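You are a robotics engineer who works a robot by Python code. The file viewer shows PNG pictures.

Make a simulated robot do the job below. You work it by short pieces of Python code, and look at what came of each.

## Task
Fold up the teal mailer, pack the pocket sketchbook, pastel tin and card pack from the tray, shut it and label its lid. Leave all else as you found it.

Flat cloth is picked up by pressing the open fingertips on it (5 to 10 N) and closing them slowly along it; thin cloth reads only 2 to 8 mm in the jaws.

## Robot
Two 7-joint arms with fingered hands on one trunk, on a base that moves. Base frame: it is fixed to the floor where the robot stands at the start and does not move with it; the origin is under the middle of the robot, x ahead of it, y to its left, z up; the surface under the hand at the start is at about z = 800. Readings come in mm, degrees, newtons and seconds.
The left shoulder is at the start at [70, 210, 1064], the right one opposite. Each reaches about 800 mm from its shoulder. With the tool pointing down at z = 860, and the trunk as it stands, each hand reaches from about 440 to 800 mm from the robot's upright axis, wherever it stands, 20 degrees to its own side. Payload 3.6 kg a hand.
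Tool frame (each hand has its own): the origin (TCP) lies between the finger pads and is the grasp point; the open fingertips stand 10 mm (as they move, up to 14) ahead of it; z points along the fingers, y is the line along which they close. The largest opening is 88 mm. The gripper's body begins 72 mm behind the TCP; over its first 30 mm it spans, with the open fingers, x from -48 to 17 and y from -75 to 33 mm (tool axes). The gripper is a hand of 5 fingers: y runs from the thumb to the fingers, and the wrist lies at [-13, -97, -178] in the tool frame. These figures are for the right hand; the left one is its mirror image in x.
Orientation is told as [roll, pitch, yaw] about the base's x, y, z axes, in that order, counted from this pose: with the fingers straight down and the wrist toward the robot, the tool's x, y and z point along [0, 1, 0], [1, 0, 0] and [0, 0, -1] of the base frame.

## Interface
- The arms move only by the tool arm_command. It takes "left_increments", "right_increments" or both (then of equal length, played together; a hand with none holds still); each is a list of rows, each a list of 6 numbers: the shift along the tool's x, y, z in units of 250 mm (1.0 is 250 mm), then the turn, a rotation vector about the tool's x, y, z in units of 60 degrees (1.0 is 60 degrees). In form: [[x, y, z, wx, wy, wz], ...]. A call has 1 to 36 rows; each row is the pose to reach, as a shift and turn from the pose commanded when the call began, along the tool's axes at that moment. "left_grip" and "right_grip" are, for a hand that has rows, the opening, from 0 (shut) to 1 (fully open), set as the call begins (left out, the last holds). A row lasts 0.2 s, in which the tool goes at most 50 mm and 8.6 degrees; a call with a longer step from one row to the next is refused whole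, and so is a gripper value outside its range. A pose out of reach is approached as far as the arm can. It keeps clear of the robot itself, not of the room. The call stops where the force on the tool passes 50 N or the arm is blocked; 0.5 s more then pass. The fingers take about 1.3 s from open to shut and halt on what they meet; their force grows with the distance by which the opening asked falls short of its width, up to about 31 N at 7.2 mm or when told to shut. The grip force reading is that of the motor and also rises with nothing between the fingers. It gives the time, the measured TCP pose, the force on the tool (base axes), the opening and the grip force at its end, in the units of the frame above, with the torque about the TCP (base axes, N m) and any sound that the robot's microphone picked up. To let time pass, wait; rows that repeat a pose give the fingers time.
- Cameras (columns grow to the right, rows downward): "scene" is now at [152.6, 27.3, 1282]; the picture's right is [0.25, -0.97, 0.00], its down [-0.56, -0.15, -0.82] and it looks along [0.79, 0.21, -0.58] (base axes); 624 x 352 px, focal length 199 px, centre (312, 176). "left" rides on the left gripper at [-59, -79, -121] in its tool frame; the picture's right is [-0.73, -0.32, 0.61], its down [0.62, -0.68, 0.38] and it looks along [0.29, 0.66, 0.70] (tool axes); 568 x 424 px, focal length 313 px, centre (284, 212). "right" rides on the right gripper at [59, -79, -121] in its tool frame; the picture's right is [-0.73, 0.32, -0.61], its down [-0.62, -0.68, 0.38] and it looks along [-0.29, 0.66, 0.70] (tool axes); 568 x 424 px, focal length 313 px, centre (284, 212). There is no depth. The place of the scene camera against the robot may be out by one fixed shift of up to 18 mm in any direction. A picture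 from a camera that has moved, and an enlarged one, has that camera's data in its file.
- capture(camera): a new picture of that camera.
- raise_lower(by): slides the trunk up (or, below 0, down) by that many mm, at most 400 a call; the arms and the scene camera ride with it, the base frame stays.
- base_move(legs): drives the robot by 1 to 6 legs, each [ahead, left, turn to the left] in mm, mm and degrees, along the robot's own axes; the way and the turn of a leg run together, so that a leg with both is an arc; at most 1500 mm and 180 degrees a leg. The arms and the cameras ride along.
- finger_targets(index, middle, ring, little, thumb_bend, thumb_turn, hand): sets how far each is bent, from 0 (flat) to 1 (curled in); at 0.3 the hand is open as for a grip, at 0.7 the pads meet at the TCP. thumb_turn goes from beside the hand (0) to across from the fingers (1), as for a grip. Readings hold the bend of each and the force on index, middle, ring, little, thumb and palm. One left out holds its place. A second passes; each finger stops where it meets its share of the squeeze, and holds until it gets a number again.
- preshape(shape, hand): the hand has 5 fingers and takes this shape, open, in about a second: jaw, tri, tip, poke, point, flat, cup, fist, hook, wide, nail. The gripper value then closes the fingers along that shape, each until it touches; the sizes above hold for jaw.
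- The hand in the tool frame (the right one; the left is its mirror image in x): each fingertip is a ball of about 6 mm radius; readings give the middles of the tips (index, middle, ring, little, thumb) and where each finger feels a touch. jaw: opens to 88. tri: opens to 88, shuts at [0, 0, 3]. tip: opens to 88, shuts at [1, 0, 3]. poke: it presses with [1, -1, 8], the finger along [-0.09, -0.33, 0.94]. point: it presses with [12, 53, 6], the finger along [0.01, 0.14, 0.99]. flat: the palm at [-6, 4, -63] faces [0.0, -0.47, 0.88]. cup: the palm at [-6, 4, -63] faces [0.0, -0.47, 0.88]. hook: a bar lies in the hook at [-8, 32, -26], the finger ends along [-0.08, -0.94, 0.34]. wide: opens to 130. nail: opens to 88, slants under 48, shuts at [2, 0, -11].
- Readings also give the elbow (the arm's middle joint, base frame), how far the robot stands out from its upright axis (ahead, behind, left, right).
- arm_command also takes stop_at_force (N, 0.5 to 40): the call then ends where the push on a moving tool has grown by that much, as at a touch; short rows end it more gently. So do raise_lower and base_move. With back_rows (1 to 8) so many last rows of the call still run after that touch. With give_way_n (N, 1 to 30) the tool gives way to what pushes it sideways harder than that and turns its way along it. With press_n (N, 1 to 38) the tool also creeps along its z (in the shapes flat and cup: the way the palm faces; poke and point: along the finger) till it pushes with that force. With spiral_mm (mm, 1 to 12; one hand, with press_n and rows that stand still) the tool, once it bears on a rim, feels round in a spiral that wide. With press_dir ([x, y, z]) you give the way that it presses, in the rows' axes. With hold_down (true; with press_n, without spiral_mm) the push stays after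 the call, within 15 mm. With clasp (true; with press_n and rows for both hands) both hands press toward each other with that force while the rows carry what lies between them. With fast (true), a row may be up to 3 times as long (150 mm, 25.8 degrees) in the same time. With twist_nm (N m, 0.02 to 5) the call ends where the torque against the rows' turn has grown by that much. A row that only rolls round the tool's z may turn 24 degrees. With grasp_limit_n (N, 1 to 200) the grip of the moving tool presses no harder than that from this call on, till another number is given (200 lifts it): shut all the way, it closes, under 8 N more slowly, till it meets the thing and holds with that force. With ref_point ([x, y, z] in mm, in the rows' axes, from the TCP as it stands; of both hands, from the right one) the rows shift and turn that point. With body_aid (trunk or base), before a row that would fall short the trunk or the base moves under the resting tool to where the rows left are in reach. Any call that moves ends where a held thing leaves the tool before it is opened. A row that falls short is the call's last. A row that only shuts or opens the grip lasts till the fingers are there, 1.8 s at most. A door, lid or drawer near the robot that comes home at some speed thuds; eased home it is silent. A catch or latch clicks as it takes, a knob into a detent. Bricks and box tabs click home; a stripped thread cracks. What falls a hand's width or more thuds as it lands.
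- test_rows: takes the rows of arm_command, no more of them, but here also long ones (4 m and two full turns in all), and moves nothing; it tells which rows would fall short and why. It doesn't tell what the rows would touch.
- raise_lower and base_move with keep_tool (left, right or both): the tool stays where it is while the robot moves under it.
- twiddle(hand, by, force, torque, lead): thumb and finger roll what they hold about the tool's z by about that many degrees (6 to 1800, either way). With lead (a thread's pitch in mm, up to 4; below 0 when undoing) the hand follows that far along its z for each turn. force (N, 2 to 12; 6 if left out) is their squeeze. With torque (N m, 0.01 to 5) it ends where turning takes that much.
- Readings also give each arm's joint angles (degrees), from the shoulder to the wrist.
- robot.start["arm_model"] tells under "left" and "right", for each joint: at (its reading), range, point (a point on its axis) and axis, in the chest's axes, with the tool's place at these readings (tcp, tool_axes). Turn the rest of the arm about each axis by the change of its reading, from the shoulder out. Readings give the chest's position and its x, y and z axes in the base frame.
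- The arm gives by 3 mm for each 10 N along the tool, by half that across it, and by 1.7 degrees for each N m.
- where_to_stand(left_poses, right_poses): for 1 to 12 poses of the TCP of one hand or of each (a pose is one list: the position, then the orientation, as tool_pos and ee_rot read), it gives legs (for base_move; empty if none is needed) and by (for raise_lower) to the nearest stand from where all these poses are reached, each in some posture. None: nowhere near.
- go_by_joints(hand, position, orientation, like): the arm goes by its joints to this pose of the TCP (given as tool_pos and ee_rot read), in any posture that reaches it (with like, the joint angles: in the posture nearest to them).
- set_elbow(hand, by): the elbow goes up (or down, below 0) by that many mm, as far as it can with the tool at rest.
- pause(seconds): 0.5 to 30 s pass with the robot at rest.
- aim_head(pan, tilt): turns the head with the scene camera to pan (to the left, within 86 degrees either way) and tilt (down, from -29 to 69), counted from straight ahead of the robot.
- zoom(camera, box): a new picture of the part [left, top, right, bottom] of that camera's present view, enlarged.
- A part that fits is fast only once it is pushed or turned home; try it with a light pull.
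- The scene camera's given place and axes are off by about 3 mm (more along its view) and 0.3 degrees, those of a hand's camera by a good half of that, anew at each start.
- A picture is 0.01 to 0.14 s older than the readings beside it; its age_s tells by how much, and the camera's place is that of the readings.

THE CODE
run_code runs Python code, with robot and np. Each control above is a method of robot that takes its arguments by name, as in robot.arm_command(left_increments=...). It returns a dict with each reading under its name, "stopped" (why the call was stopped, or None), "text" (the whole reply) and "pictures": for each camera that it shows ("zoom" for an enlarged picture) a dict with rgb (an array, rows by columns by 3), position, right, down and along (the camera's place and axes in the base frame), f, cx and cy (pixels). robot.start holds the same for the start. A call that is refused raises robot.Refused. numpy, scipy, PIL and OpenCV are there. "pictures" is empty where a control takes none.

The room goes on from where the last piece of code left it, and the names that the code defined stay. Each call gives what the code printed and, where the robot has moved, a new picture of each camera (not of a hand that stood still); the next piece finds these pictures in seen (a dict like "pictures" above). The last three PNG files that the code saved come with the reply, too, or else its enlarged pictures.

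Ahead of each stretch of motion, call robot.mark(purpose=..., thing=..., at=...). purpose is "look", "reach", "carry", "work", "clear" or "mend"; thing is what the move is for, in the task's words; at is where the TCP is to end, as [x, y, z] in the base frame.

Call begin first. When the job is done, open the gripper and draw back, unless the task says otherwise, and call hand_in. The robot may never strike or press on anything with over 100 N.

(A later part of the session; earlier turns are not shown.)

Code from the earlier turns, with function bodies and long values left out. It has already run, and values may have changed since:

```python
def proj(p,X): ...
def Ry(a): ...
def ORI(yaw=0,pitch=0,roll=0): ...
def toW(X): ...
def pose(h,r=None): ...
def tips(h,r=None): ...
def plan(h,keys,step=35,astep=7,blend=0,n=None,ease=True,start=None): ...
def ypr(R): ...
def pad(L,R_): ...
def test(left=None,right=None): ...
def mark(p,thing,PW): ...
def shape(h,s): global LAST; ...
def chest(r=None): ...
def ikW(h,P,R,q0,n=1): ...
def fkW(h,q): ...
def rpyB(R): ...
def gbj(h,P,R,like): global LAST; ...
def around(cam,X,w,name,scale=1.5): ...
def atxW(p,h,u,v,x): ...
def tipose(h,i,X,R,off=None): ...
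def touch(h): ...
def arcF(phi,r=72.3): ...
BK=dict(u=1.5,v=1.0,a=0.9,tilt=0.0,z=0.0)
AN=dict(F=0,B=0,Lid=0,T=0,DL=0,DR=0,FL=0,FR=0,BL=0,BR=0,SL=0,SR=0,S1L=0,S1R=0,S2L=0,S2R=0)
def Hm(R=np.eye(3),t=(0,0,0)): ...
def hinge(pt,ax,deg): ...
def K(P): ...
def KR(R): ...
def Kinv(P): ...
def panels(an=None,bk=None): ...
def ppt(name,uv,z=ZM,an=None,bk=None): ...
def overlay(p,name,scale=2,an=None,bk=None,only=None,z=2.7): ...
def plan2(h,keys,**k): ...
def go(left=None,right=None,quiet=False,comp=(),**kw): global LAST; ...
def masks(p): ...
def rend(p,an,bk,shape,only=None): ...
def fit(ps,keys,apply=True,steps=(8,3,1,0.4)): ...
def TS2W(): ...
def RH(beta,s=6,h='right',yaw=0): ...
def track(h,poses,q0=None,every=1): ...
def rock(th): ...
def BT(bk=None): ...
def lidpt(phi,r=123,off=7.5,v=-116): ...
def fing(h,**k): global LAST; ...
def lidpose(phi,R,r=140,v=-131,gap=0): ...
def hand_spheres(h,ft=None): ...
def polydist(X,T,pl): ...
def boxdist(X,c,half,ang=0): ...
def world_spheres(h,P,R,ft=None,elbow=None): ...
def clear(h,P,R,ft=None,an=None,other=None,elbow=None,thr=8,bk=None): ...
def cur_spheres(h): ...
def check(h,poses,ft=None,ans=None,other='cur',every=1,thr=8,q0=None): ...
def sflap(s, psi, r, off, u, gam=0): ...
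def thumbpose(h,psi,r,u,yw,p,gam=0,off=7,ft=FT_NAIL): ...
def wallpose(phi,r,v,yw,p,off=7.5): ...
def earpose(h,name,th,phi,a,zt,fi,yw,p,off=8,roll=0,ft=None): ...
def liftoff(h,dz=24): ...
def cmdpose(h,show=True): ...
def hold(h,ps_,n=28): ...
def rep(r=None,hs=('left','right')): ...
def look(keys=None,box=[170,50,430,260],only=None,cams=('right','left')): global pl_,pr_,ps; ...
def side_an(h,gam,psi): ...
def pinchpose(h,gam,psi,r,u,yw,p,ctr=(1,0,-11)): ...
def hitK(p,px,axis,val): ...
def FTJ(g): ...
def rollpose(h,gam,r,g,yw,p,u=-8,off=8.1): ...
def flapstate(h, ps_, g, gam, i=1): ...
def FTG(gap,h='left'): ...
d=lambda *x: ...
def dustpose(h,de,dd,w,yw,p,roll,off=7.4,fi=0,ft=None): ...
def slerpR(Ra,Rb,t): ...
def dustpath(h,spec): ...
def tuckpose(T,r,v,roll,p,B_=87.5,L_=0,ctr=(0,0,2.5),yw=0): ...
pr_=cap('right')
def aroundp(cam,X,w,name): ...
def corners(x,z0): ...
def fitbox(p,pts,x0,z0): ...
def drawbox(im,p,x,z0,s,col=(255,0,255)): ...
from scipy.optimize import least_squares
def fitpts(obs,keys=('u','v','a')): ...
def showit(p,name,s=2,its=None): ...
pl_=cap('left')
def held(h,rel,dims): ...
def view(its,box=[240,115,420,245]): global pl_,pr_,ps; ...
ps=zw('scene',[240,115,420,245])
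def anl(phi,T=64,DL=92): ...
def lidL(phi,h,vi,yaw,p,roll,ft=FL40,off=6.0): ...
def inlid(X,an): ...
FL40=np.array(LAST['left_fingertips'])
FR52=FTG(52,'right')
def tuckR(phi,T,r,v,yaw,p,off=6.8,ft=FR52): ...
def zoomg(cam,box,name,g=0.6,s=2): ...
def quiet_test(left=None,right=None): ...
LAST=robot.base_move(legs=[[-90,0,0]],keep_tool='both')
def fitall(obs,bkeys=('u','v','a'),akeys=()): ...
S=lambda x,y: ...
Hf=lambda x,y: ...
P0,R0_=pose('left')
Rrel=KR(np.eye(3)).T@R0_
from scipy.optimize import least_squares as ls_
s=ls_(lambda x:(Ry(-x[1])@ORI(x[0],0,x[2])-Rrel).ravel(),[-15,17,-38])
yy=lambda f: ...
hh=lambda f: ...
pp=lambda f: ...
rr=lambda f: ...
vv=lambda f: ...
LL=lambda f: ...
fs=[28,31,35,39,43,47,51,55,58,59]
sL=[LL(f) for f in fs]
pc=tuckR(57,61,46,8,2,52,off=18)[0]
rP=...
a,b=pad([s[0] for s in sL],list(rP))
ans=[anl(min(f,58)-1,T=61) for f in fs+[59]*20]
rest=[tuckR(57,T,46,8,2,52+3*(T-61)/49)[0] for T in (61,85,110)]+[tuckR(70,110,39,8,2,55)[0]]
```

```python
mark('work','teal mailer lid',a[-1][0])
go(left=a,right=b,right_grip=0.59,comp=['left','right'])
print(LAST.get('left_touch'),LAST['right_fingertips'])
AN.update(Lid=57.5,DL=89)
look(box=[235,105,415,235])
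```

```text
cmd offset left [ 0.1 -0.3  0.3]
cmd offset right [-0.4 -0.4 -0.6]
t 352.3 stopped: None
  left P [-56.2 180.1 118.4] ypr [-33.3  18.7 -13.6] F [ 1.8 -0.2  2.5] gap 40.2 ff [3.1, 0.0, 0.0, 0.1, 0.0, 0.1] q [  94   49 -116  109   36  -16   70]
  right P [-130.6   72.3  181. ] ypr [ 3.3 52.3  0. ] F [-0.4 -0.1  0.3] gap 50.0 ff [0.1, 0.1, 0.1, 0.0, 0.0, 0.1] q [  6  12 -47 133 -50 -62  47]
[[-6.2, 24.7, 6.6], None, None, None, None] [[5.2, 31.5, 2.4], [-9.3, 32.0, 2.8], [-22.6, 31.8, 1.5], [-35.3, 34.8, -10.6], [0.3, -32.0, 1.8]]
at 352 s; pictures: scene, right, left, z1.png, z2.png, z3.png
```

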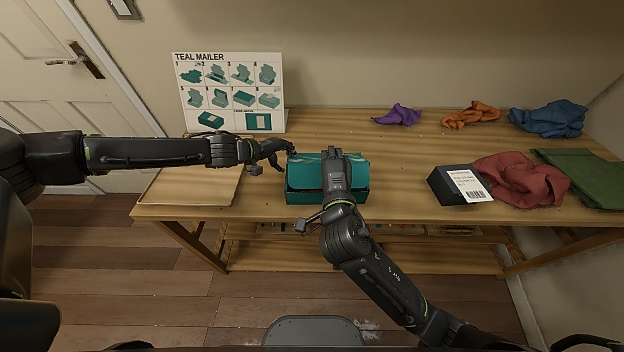

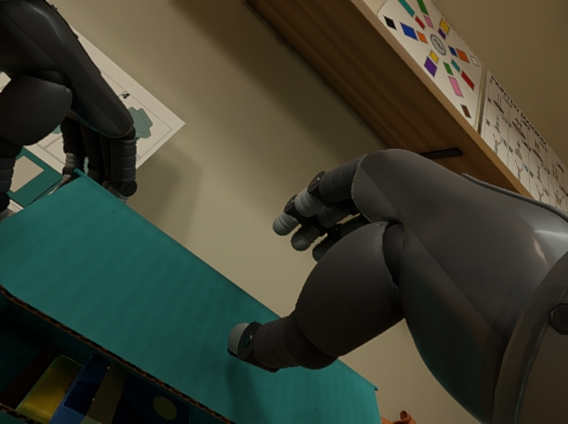

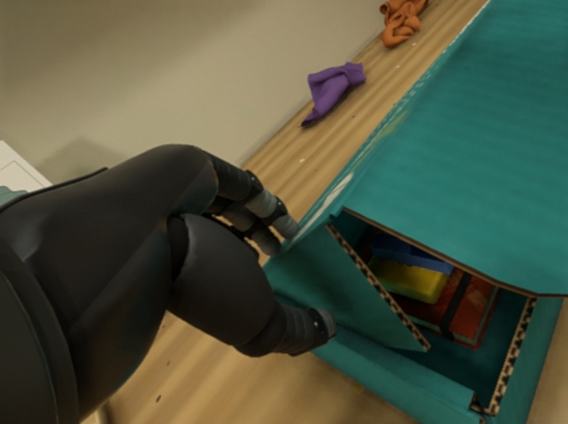

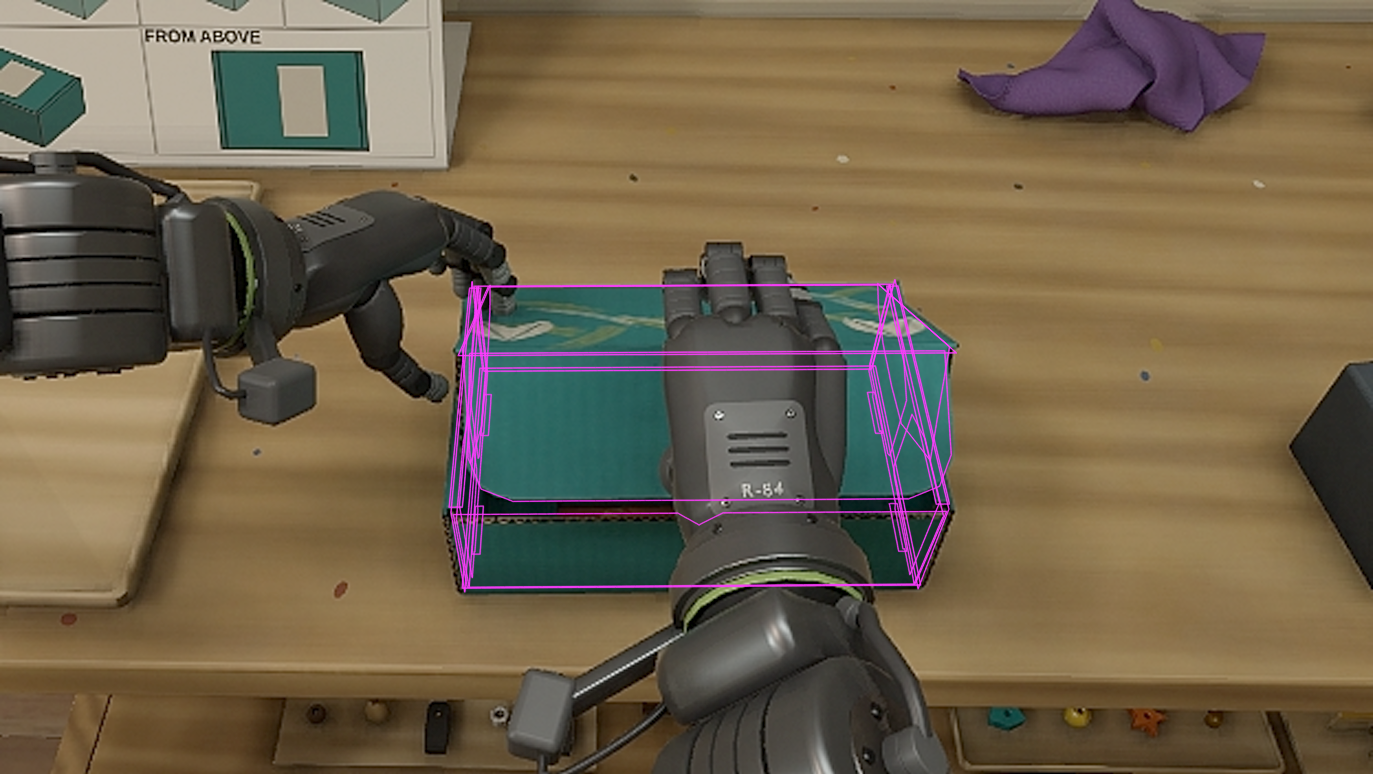

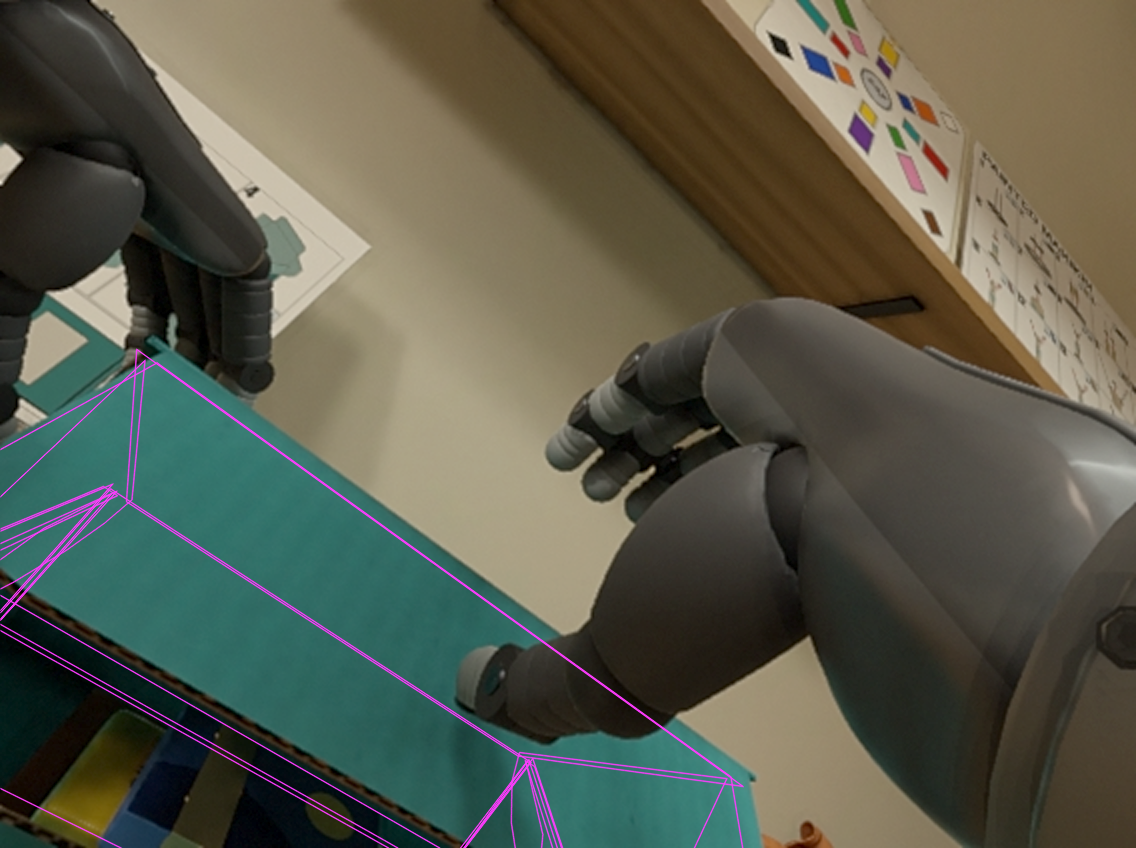

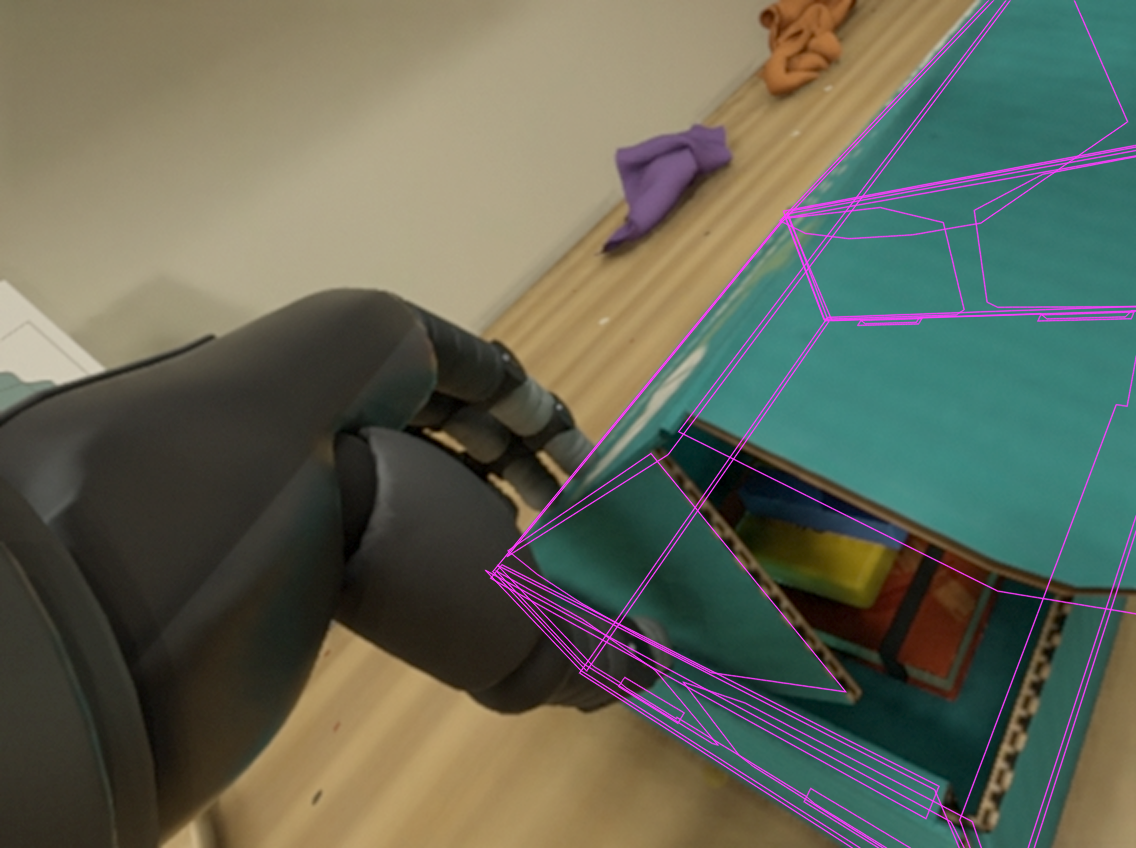

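```python
FR52=np.array(LAST['right_fingertips'])
seqR=[tuckR(f,T,r,8,2,p,ft=FR52)[0] for f,T,r,p in ((57,61,47,52),(57,70,47,52.5),(57,81,47,53),(57.5,92,47,54),(58,102,47,54.5),(59,109,46.5,55),(60,112,46,55))]
seqL=[LL(f)[0] for f in (59,59,59,59.5,60,61,62)]
mark('work','teal mailer tuck flap',seqR[-1][0])
go(left=seqL,right=seqR,comp=['left','right'])
print(LAST.get('left_touch'),LAST.get('right_touch'),Kinv(tips('right')[4]).round(1))
AN.update(Lid=60,T=110)
look(box=[235,105,415,235])
```

```text
cmd offset left [-0.7  2.2 -1.7]
cmd offset right [ 0.5  0.3 -1.4]
t 354.2 stopped: None
  left P [-58.3 183.  114. ] ypr [-35.7  18.1 -12.8] F [0.6 0.2 0.2] gap 40.0 ff [1.0, 0.1, 0.1, 0.0, 0.0, 0.0] q [  96   48 -120  108   39  -13   68]
  right P [-100.5   72.8  134.4] ypr [ 3.3 54.6 -0.3] F [-2.2 -1.5  0.7] gap 52.0 ff [0.0, 0.1, 0.0, 0.0, 2.6, 0.0] q [  6  14 -46 122 -57 -53  60]
[[-5.8, 23.8, 8.2], None, None, None, None] [None, None, None, None, [0.2, -33.6, 7.8]] [-70.    6.2 106.8]
at 354 s; pictures: scene, right, left, z1.png, z2.png, z3.png
```

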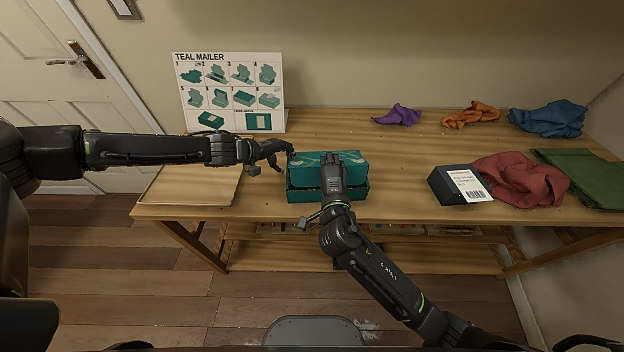

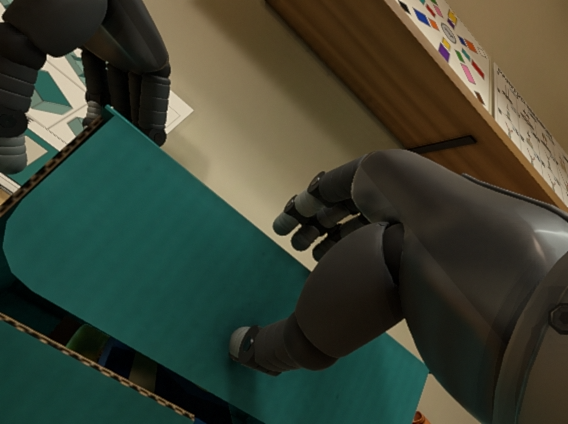

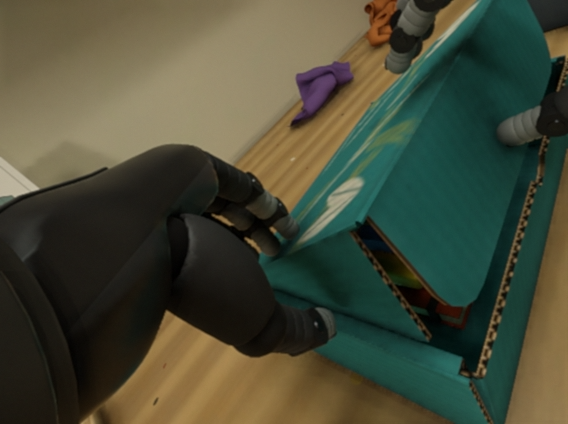

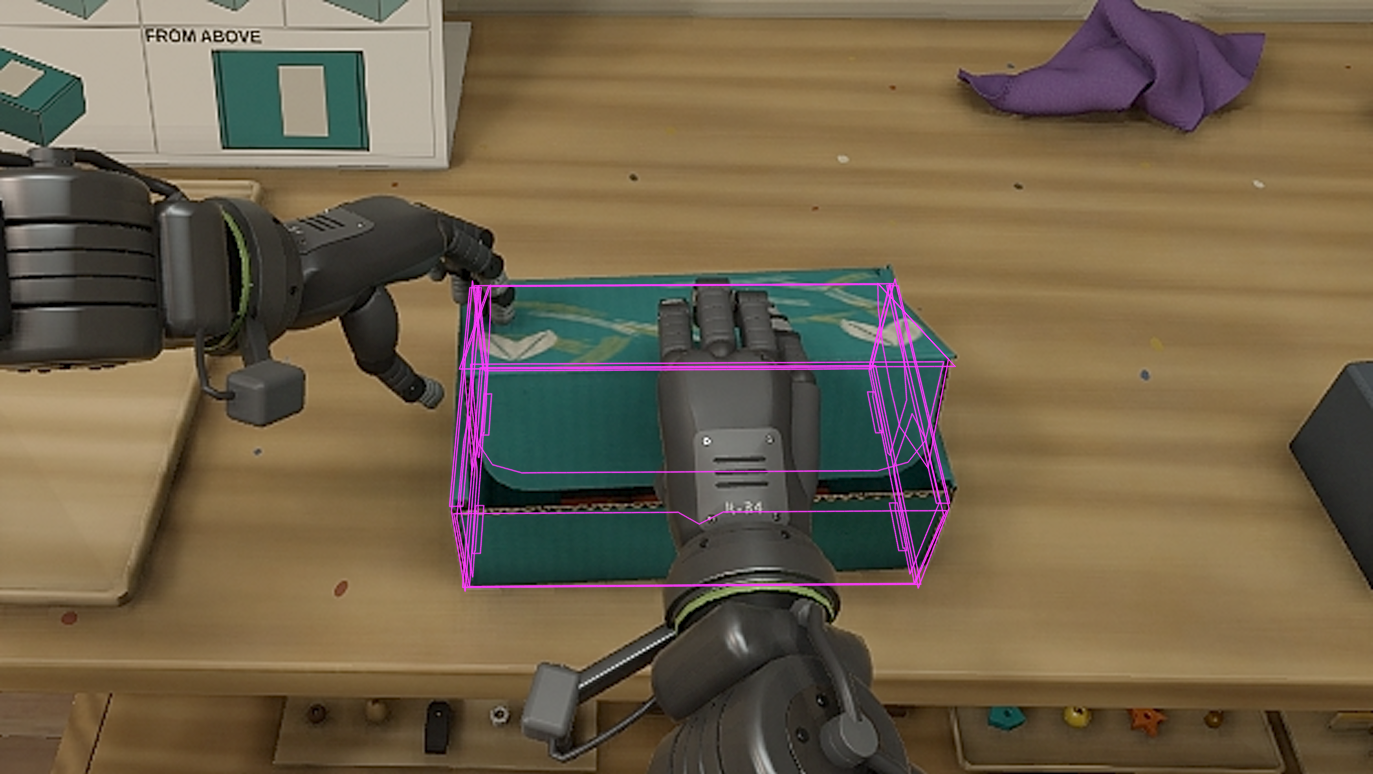

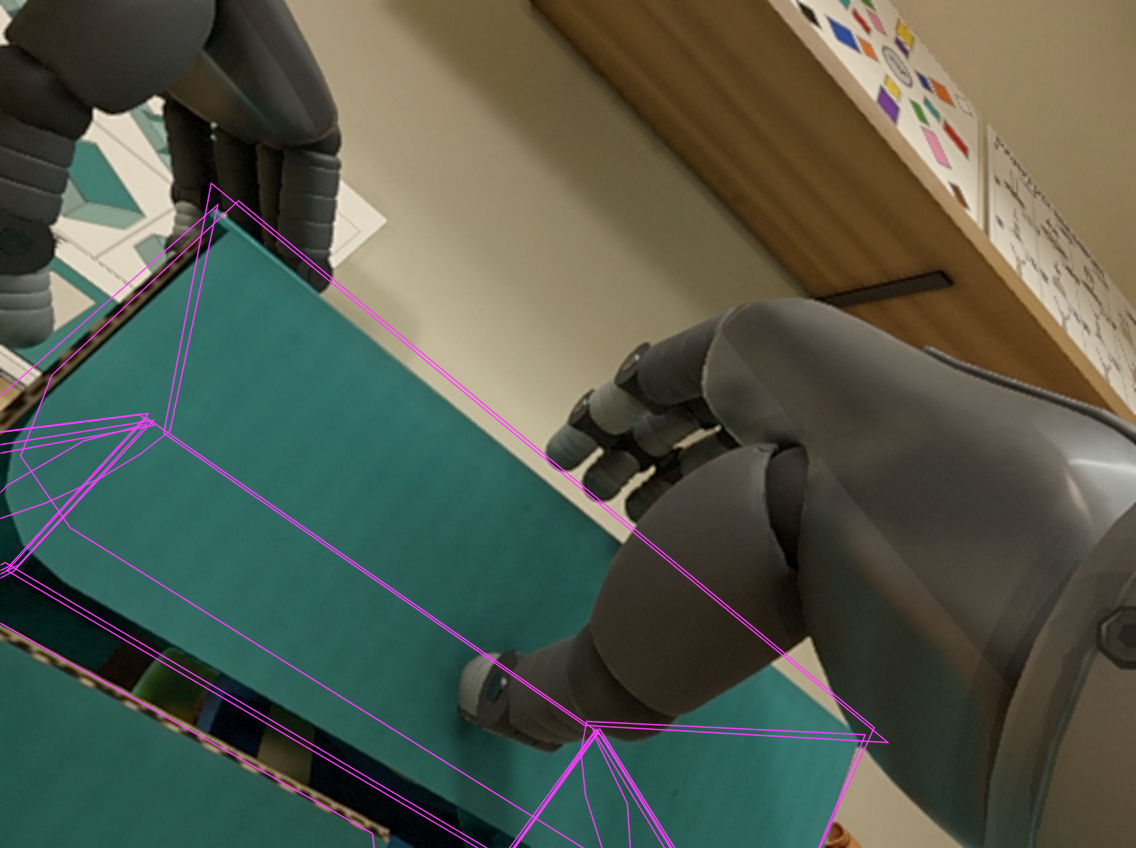

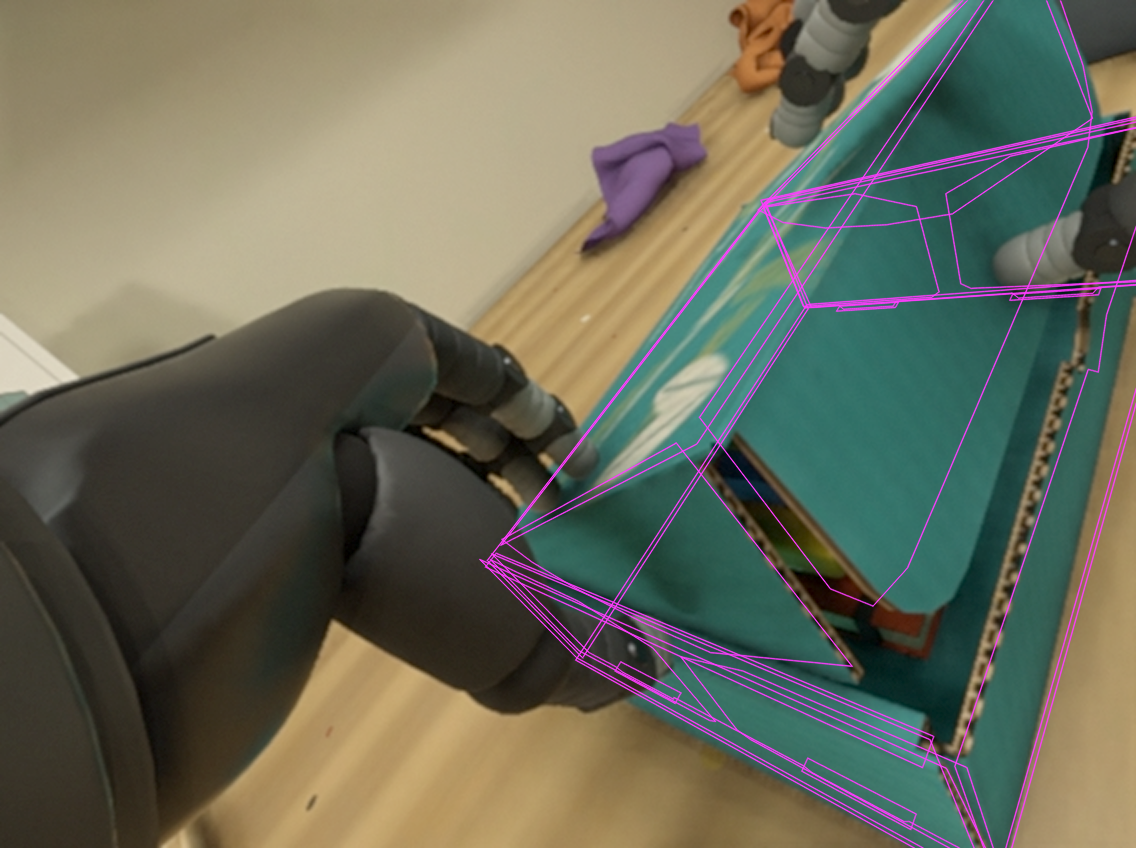

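```python
fitall([(ps,(-80,124,0),S(467,587)),(ps,(-80,-124,0),S(923,568)),(ps,(-81,124,75),S(451,507)),(ps,(-81,-124,75),S(957,487)),
 (ps,('Lid',(305.5,-112),0),S(957,357)),(ps,('B',(151.5,-120),0),S(891,266)),(pl_,('Lid',(305.5,112),0),Hf(712,447)),(pr_,('Lid',(305.5,112),0),Hf(216,209)),(pr_,('Lid',(305.5,-112),0),Hf(862,741)),
 (pl_,('T',(372.5,87),0),Hf(940,606)),(pr_,('T',(372.5,87),0),Hf(66,583)),(ps,('T',(372.5,87),0),S(525,490)),(pl_,('F',(-152,120),1.35),Hf(955,750)),(pl_,('F',(-152,11),1.35),Hf(1068,365)),(pr_,('F',(-152,11),1.35),Hf(388,836))],akeys=('Lid','T','F','B'))
overlay(ps,'z1.png',2.2);overlay(pr_,'z2.png',2);overlay(pl_,'z3.png',2)
print('tuck tip',Kinv(ppt('T',(372.5,0),0)).round(1),'wall top inner',Kinv(ppt('F',(-152,20),2.7)).round(1))
print([inlid(x,AN).round(1) for x in tips('left')],Kinv(tips('right')).round(1))
```

```text
{'u': -39.8, 'v': 65.9, 'a': 3.2} {'Lid': 62.4, 'T': 104.2, 'F': 85.3, 'B': 90.5} [-0.1 -1.   0.9  0.6  1.  -0.8 -0.1  0.8 -1.1  1.  -2.9  0.5 -0.5  0.6
 -1.5  0.4  0.2  0.8  0.8 -6.3 -3.  -2.1  1.7 -0.8  0.4 -0.4  0.8 -1.
 -0.3 -1.6]
tuck tip [-75.1   0.   78.9] wall top inner [-83.7  20.   74.2]
[array([86. , 97.1, -7.1]), array([ 77.1, 107.8,  -9.6]), array([ 68.3, 118.3, -13.7]), array([ 64.8, 129.9, -24.7]), array([110.9, 133.3,  24.4])] [[-40.1  15.4 158.7]
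 [-39.5   0.9 158.9]
 [-40.7 -12.4 159.5]
 [-48.8 -25.  169. ]
 [-77.8   9.4 106.8]]
at 354 s; pictures: z1.png, z2.png, z3.png
```

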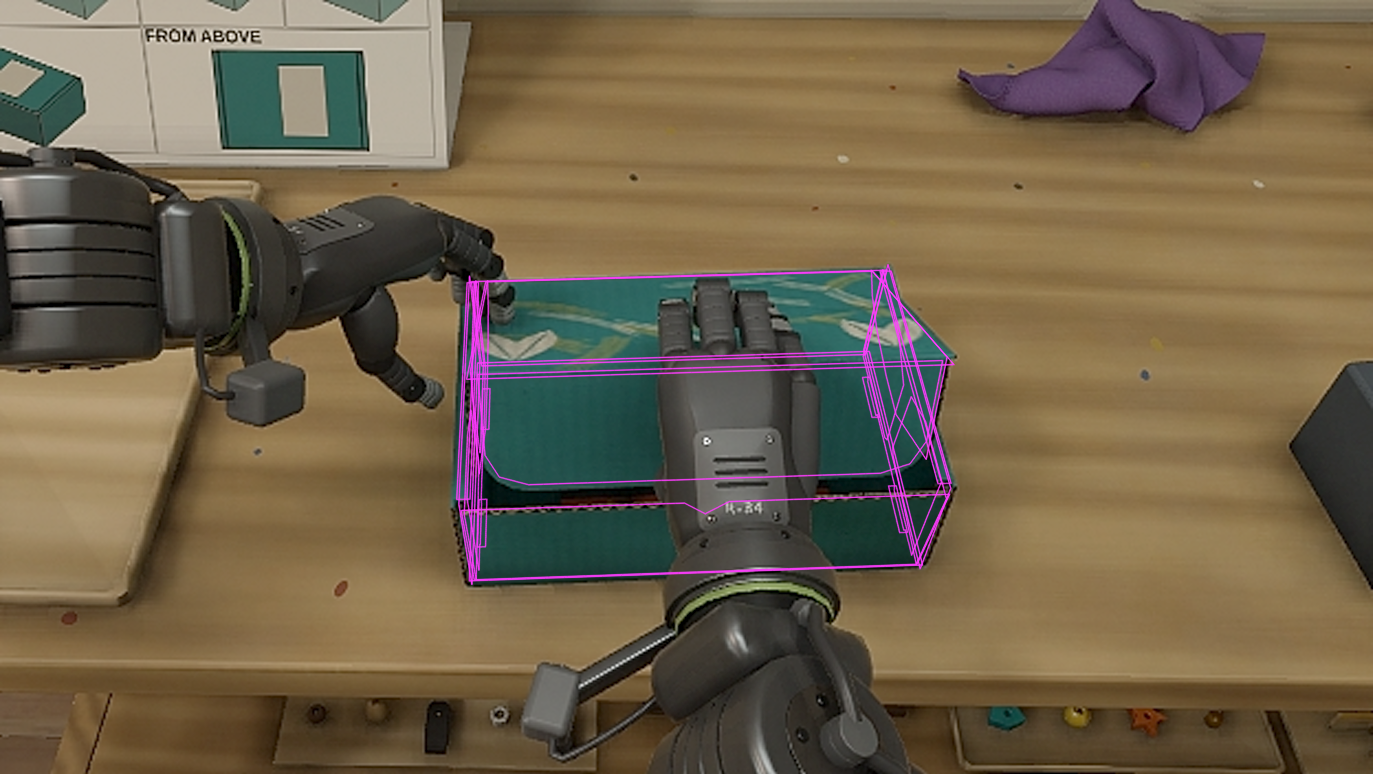

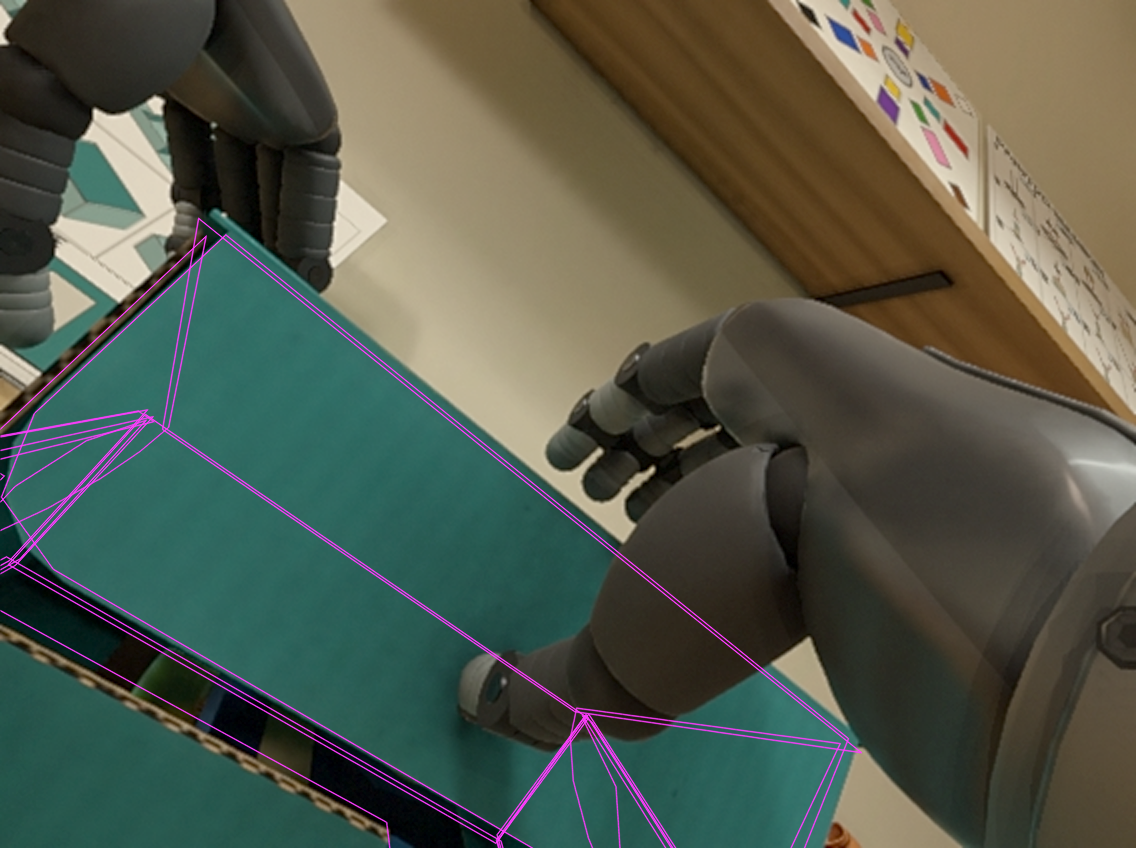

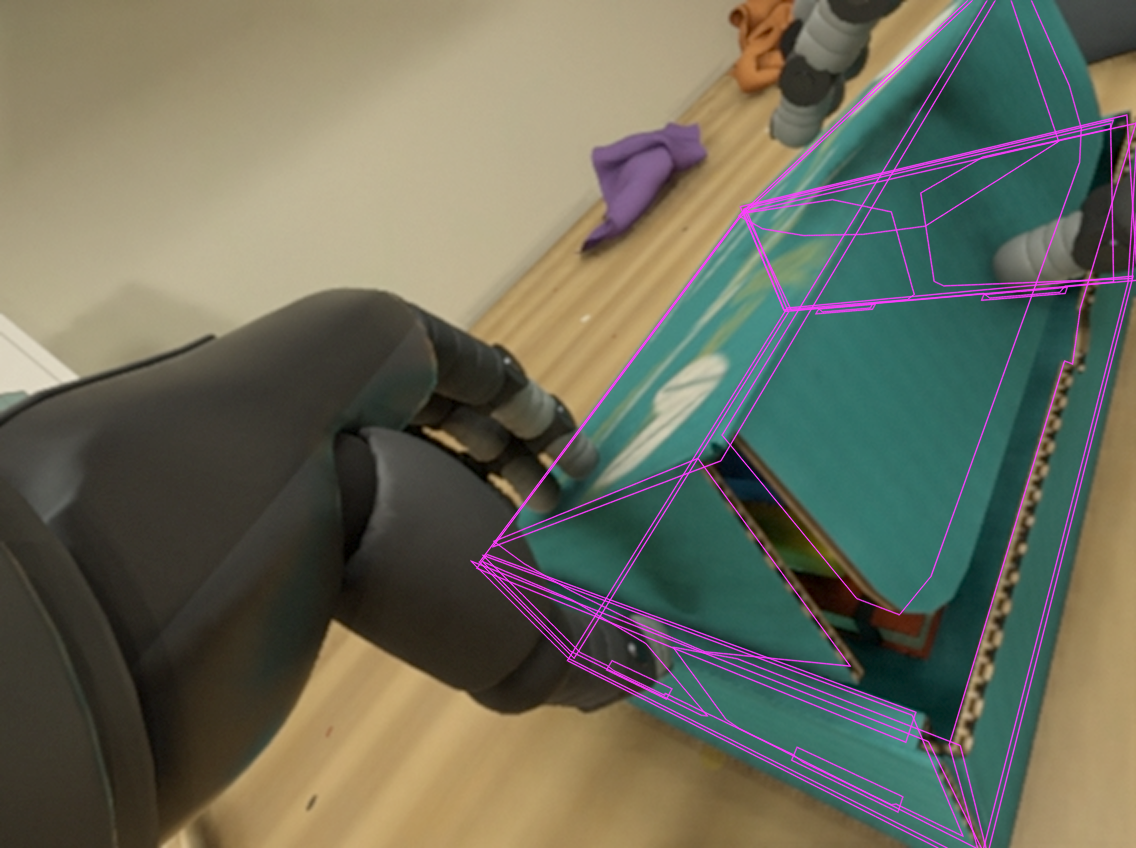

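```python
AN.update(B=90,Lid=62.9)
Pr,Rr=pose('right')
seqR=[(Pr+d(du,0,dz),Rr) for du,dz in ((0.3,-2.5),(0.3,-7),(0,-12),(-0.5,-16),(-2,-17.5),(-5,-17.5))]
hh=lambda f: np.interp(f,[62,75,90],[86,88,100]);vv=lambda f: 97
seqL=[LL(f)[0] for f in (64,66,68.2,70.5,72.5,74)]
print(np.round(Kinv(seqL[0][0])-Kinv(pose('left')[0]),1))
mark('work','teal mailer lid',seqL[-1][0])
go(left=seqL,right=seqR,comp=['left'])
print(LAST.get('left_touch'),LAST.get('right_touch'),Kinv(tips('right')[4]).round(1))
AN.update(Lid=73,T=94)
look(box=[235,105,415,235])
```

```text
[ 0.2 -0.3 -1.4]
cmd offset left [-0.5  0.5 -0.4]
t 356.0 stopped: None
  left P [-64.2 183.9 100.2] ypr [-37.   17.9 -11.4] F [2.8 0.8 4.4] gap 39.3 ff [1.5, 3.7, 0.0, 0.0, 0.0, 0.0] q [  93   48 -118  108   36  -14   67]
  right P [-104.9   72.4  117.4] ypr [ 3.3 54.6 -0.3] F [-0.6  0.4 -0.7] gap 51.2 ff [0.1, 0.0, 0.0, 0.0, 0.9, 0.0] q [  3  14 -46 120 -61 -51  64]
[[-5.5, 25.3, 9.4], [5.8, 27.4, 10.5], None, None, None] [None, None, None, None, [0.4, -28.6, 8.5]] [-81.1  10.4  89.1]
at 356 s; pictures: scene, right, left, z1.png, z2.png, z3.png
```

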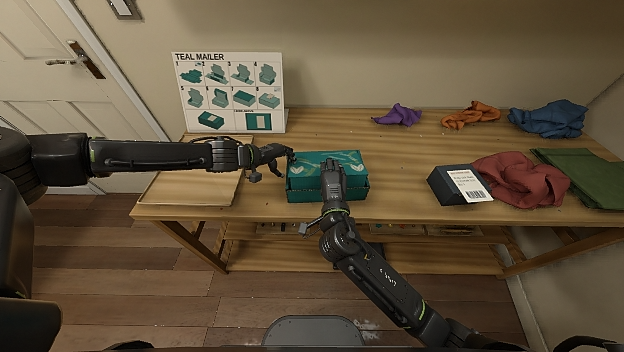

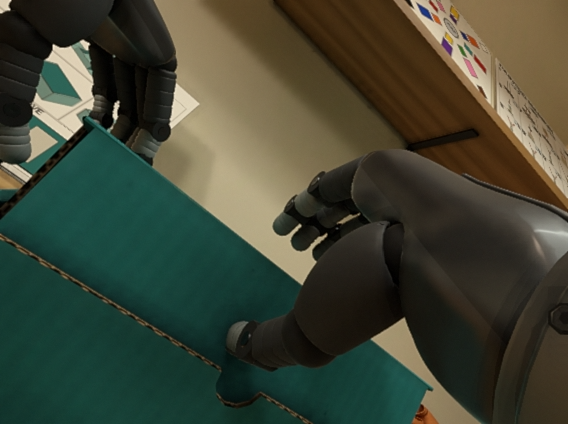

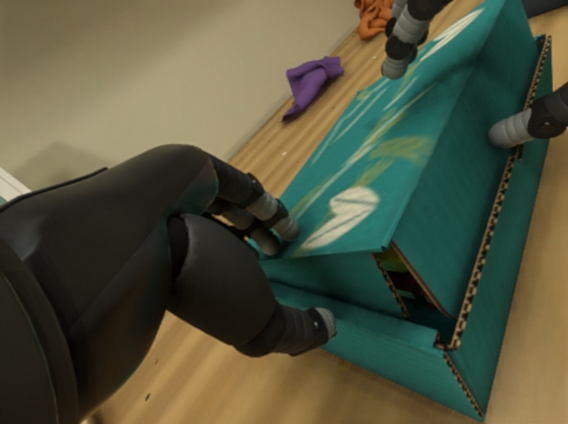

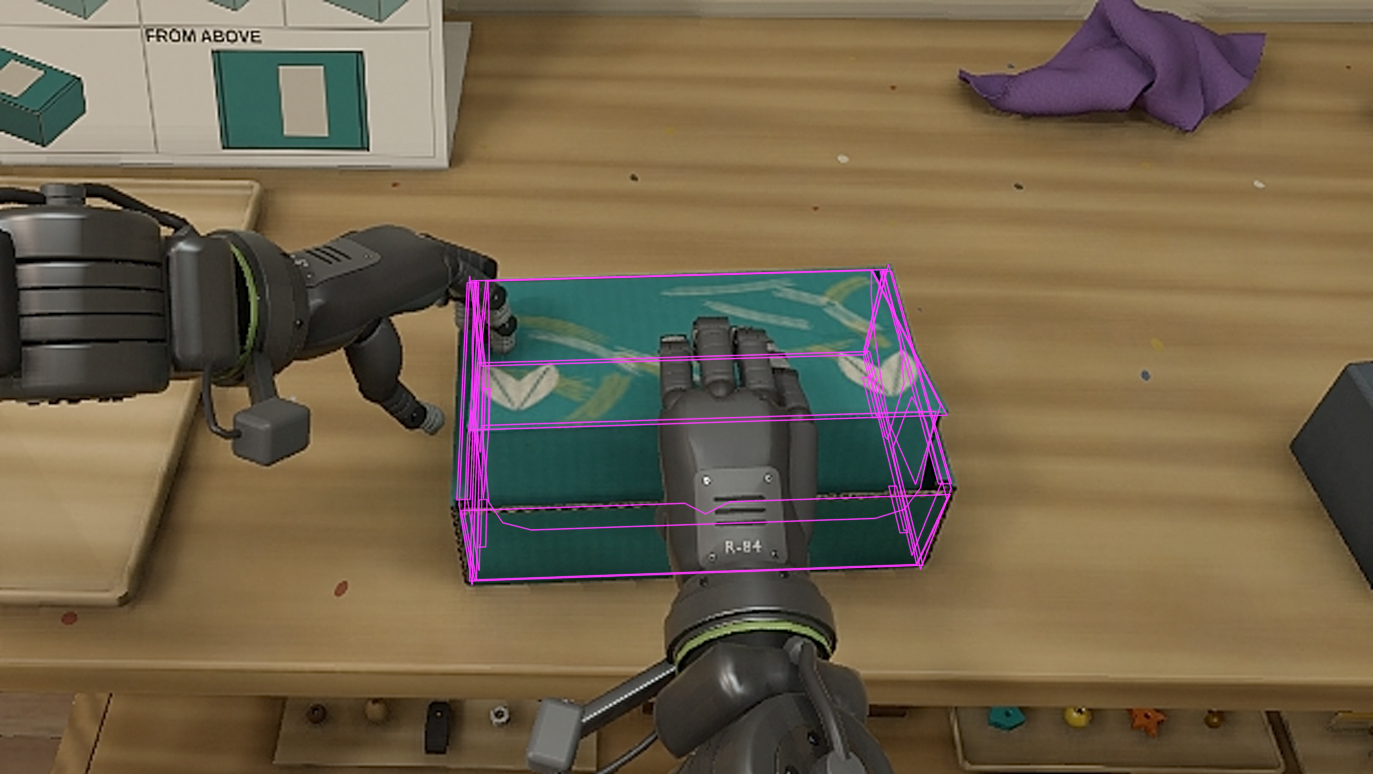

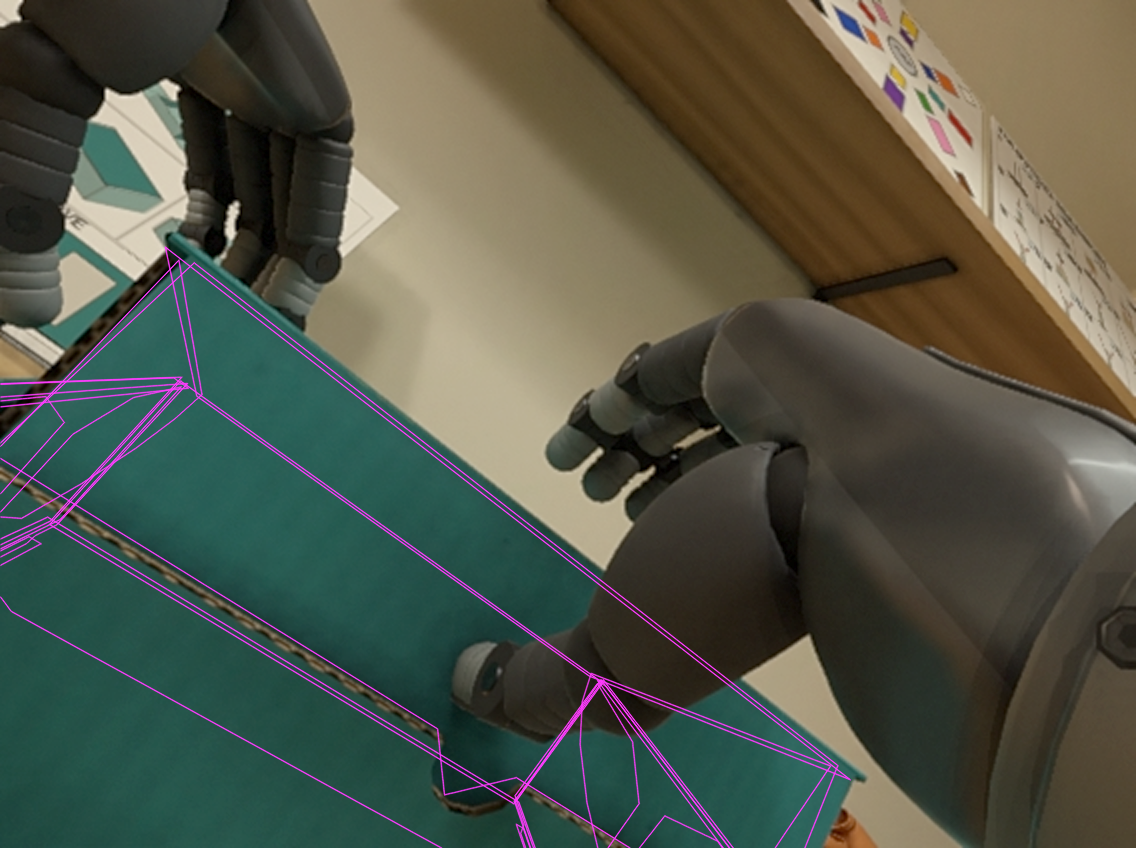

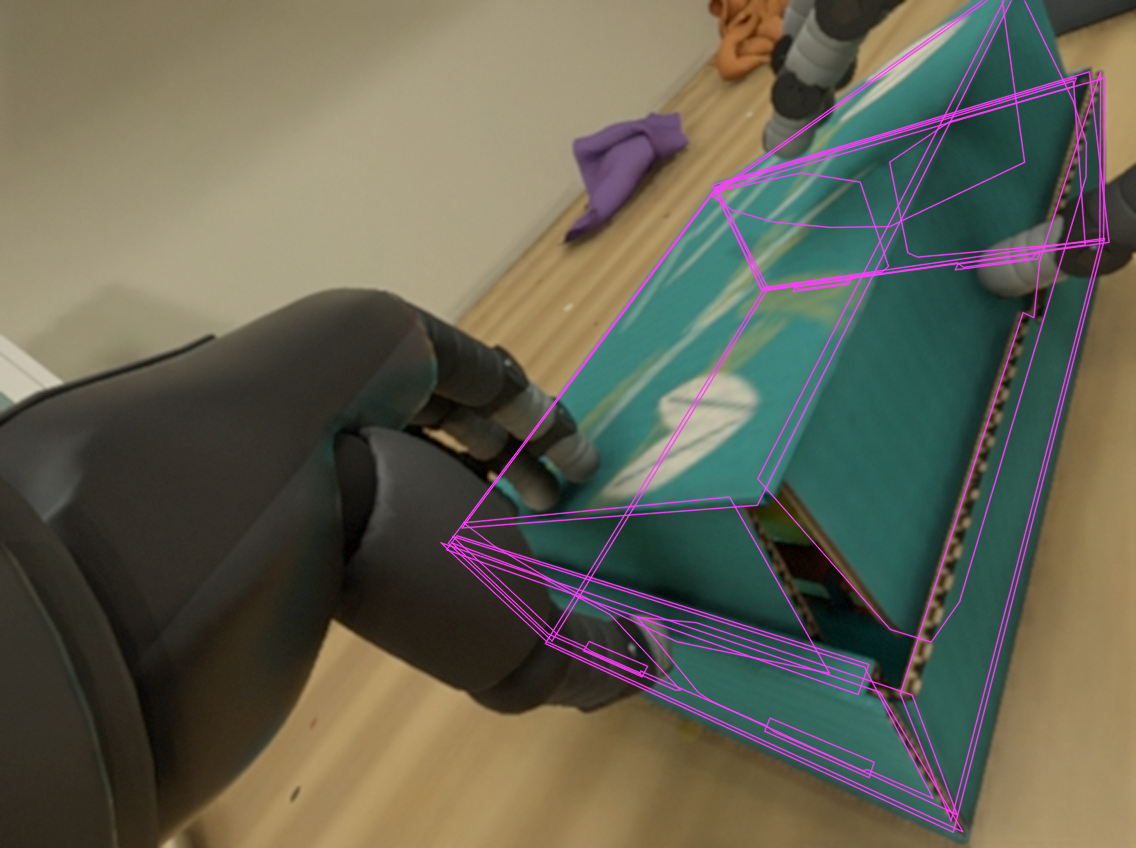

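```python
Pr,Rr=pose('right');R45=KR(ORI(0,47,0))
def idx(u,z,R): return tipose('right',0,K((u,14,z)),R,FR52[0])
print(Kinv(tips('right')[0]).round(1))
keys=[idx(-55,136,KR(ORI(0,52,0))),idx(-55,118,KR(ORI(0,49,0))),idx(-54,90,R45),idx(-54,71,R45)]
rr_=plan('right',keys,step=7,astep=6,blend=5)
check('right',rr_,ft=FR52,ans=[dict(AN,Lid=90,T=90)]*len(rr_),other='cur',thr=6,every=2)
print(quiet_test(right=rr_))
mark('work','teal mailer lid',idx(-54,80,R45)[0])
go(right=rr_,stop_at_force=9);rep(hs=['left'])
print(LAST.get('right_touch'),Kinv(tips('right')).round(1))
AN.update(Lid=90,T=90)
look(box=[235,105,415,235])
```

```text
[-44.4  15.3 141.7]
0 [-108.   72.  116.] q [  0  11 -42 120 -60 -47  59]  []
2 [-117.   70.  107.] q [ -2  11 -41 121 -58 -48  57]  ['F-tip4 5']
4 [-118.   70.   93.] q [ -2  10 -41 120 -56 -48  56]  ['F-tip4 4']
6 [-118.   70.   80.] q [ -3  11 -41 119 -57 -48  58]  ['F-tip4 6']
8 [-117.   70.   66.] q [ -3  11 -42 117 -57 -48  60]  []
10 [-117.   70.   53.] q [ -3  12 -42 115 -60 -47  64]  ['Lid-tip0 -6', 'Lid-tip1 -6', 'Lid-tip2 -6']
11 [-117.   70.   50.] q [ -3  12 -42 114 -60 -47  64]  ['Lid-tip2 -5', 'Lid-tip1 -4', 'Lid-tip0 -4']
every row is in reach
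t 360.0 stopped: stopped in row 12 (right hand): the force on the tool changed by as much as was asked; the commanded pose now lies on the row's line, as far along as the tool got
  right P [-116.6   70.7   54.7] ypr [ 2.8 47.8  0.2] F [ 0.4 -1.3  6.4] gap 52.2 ff [2.5, 3.9, 0.0, 0.0, 0.0, 0.0] q [  0  15 -46 115 -60 -50  67]
   > stopped in row 12 (right hand): the force on the tool changed by as much as was asked; the commanded pose now lies on the row's line, as far along as the tool got
t 360.0 stopped: stopped in row 12 (right hand): the force on the tool changed by as much as was asked; the commanded pose now lies on the row's line, as far along as the tool got
  left P [-67.  183.   98.2] ypr [-37.1  17.7 -11.4] F [ 0.4 -0.2 -0.2] gap 39.4 ff [0.1, 0.0, 0.1, 0.1, 0.0, 0.0] q [  94   48 -119  108   36  -14   67]
   > stopped in row 12 (right hand): the force on the tool changed by as much as was asked; the commanded pose now lies on the row's line, as far along as the tool got
[[4.9, 29.6, 7.0], [-10.3, 30.3, 8.7], None, None, None] [[-51.8  13.4  76. ]
 [-52.9  -0.5  76.5]
 [-53.7 -13.5  78.3]
 [-61.1 -26.5  87.5]
 [-96.    8.6  29. ]]
at 360 s; pictures: scene, right, z1.png, z2.png, z3.png
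```

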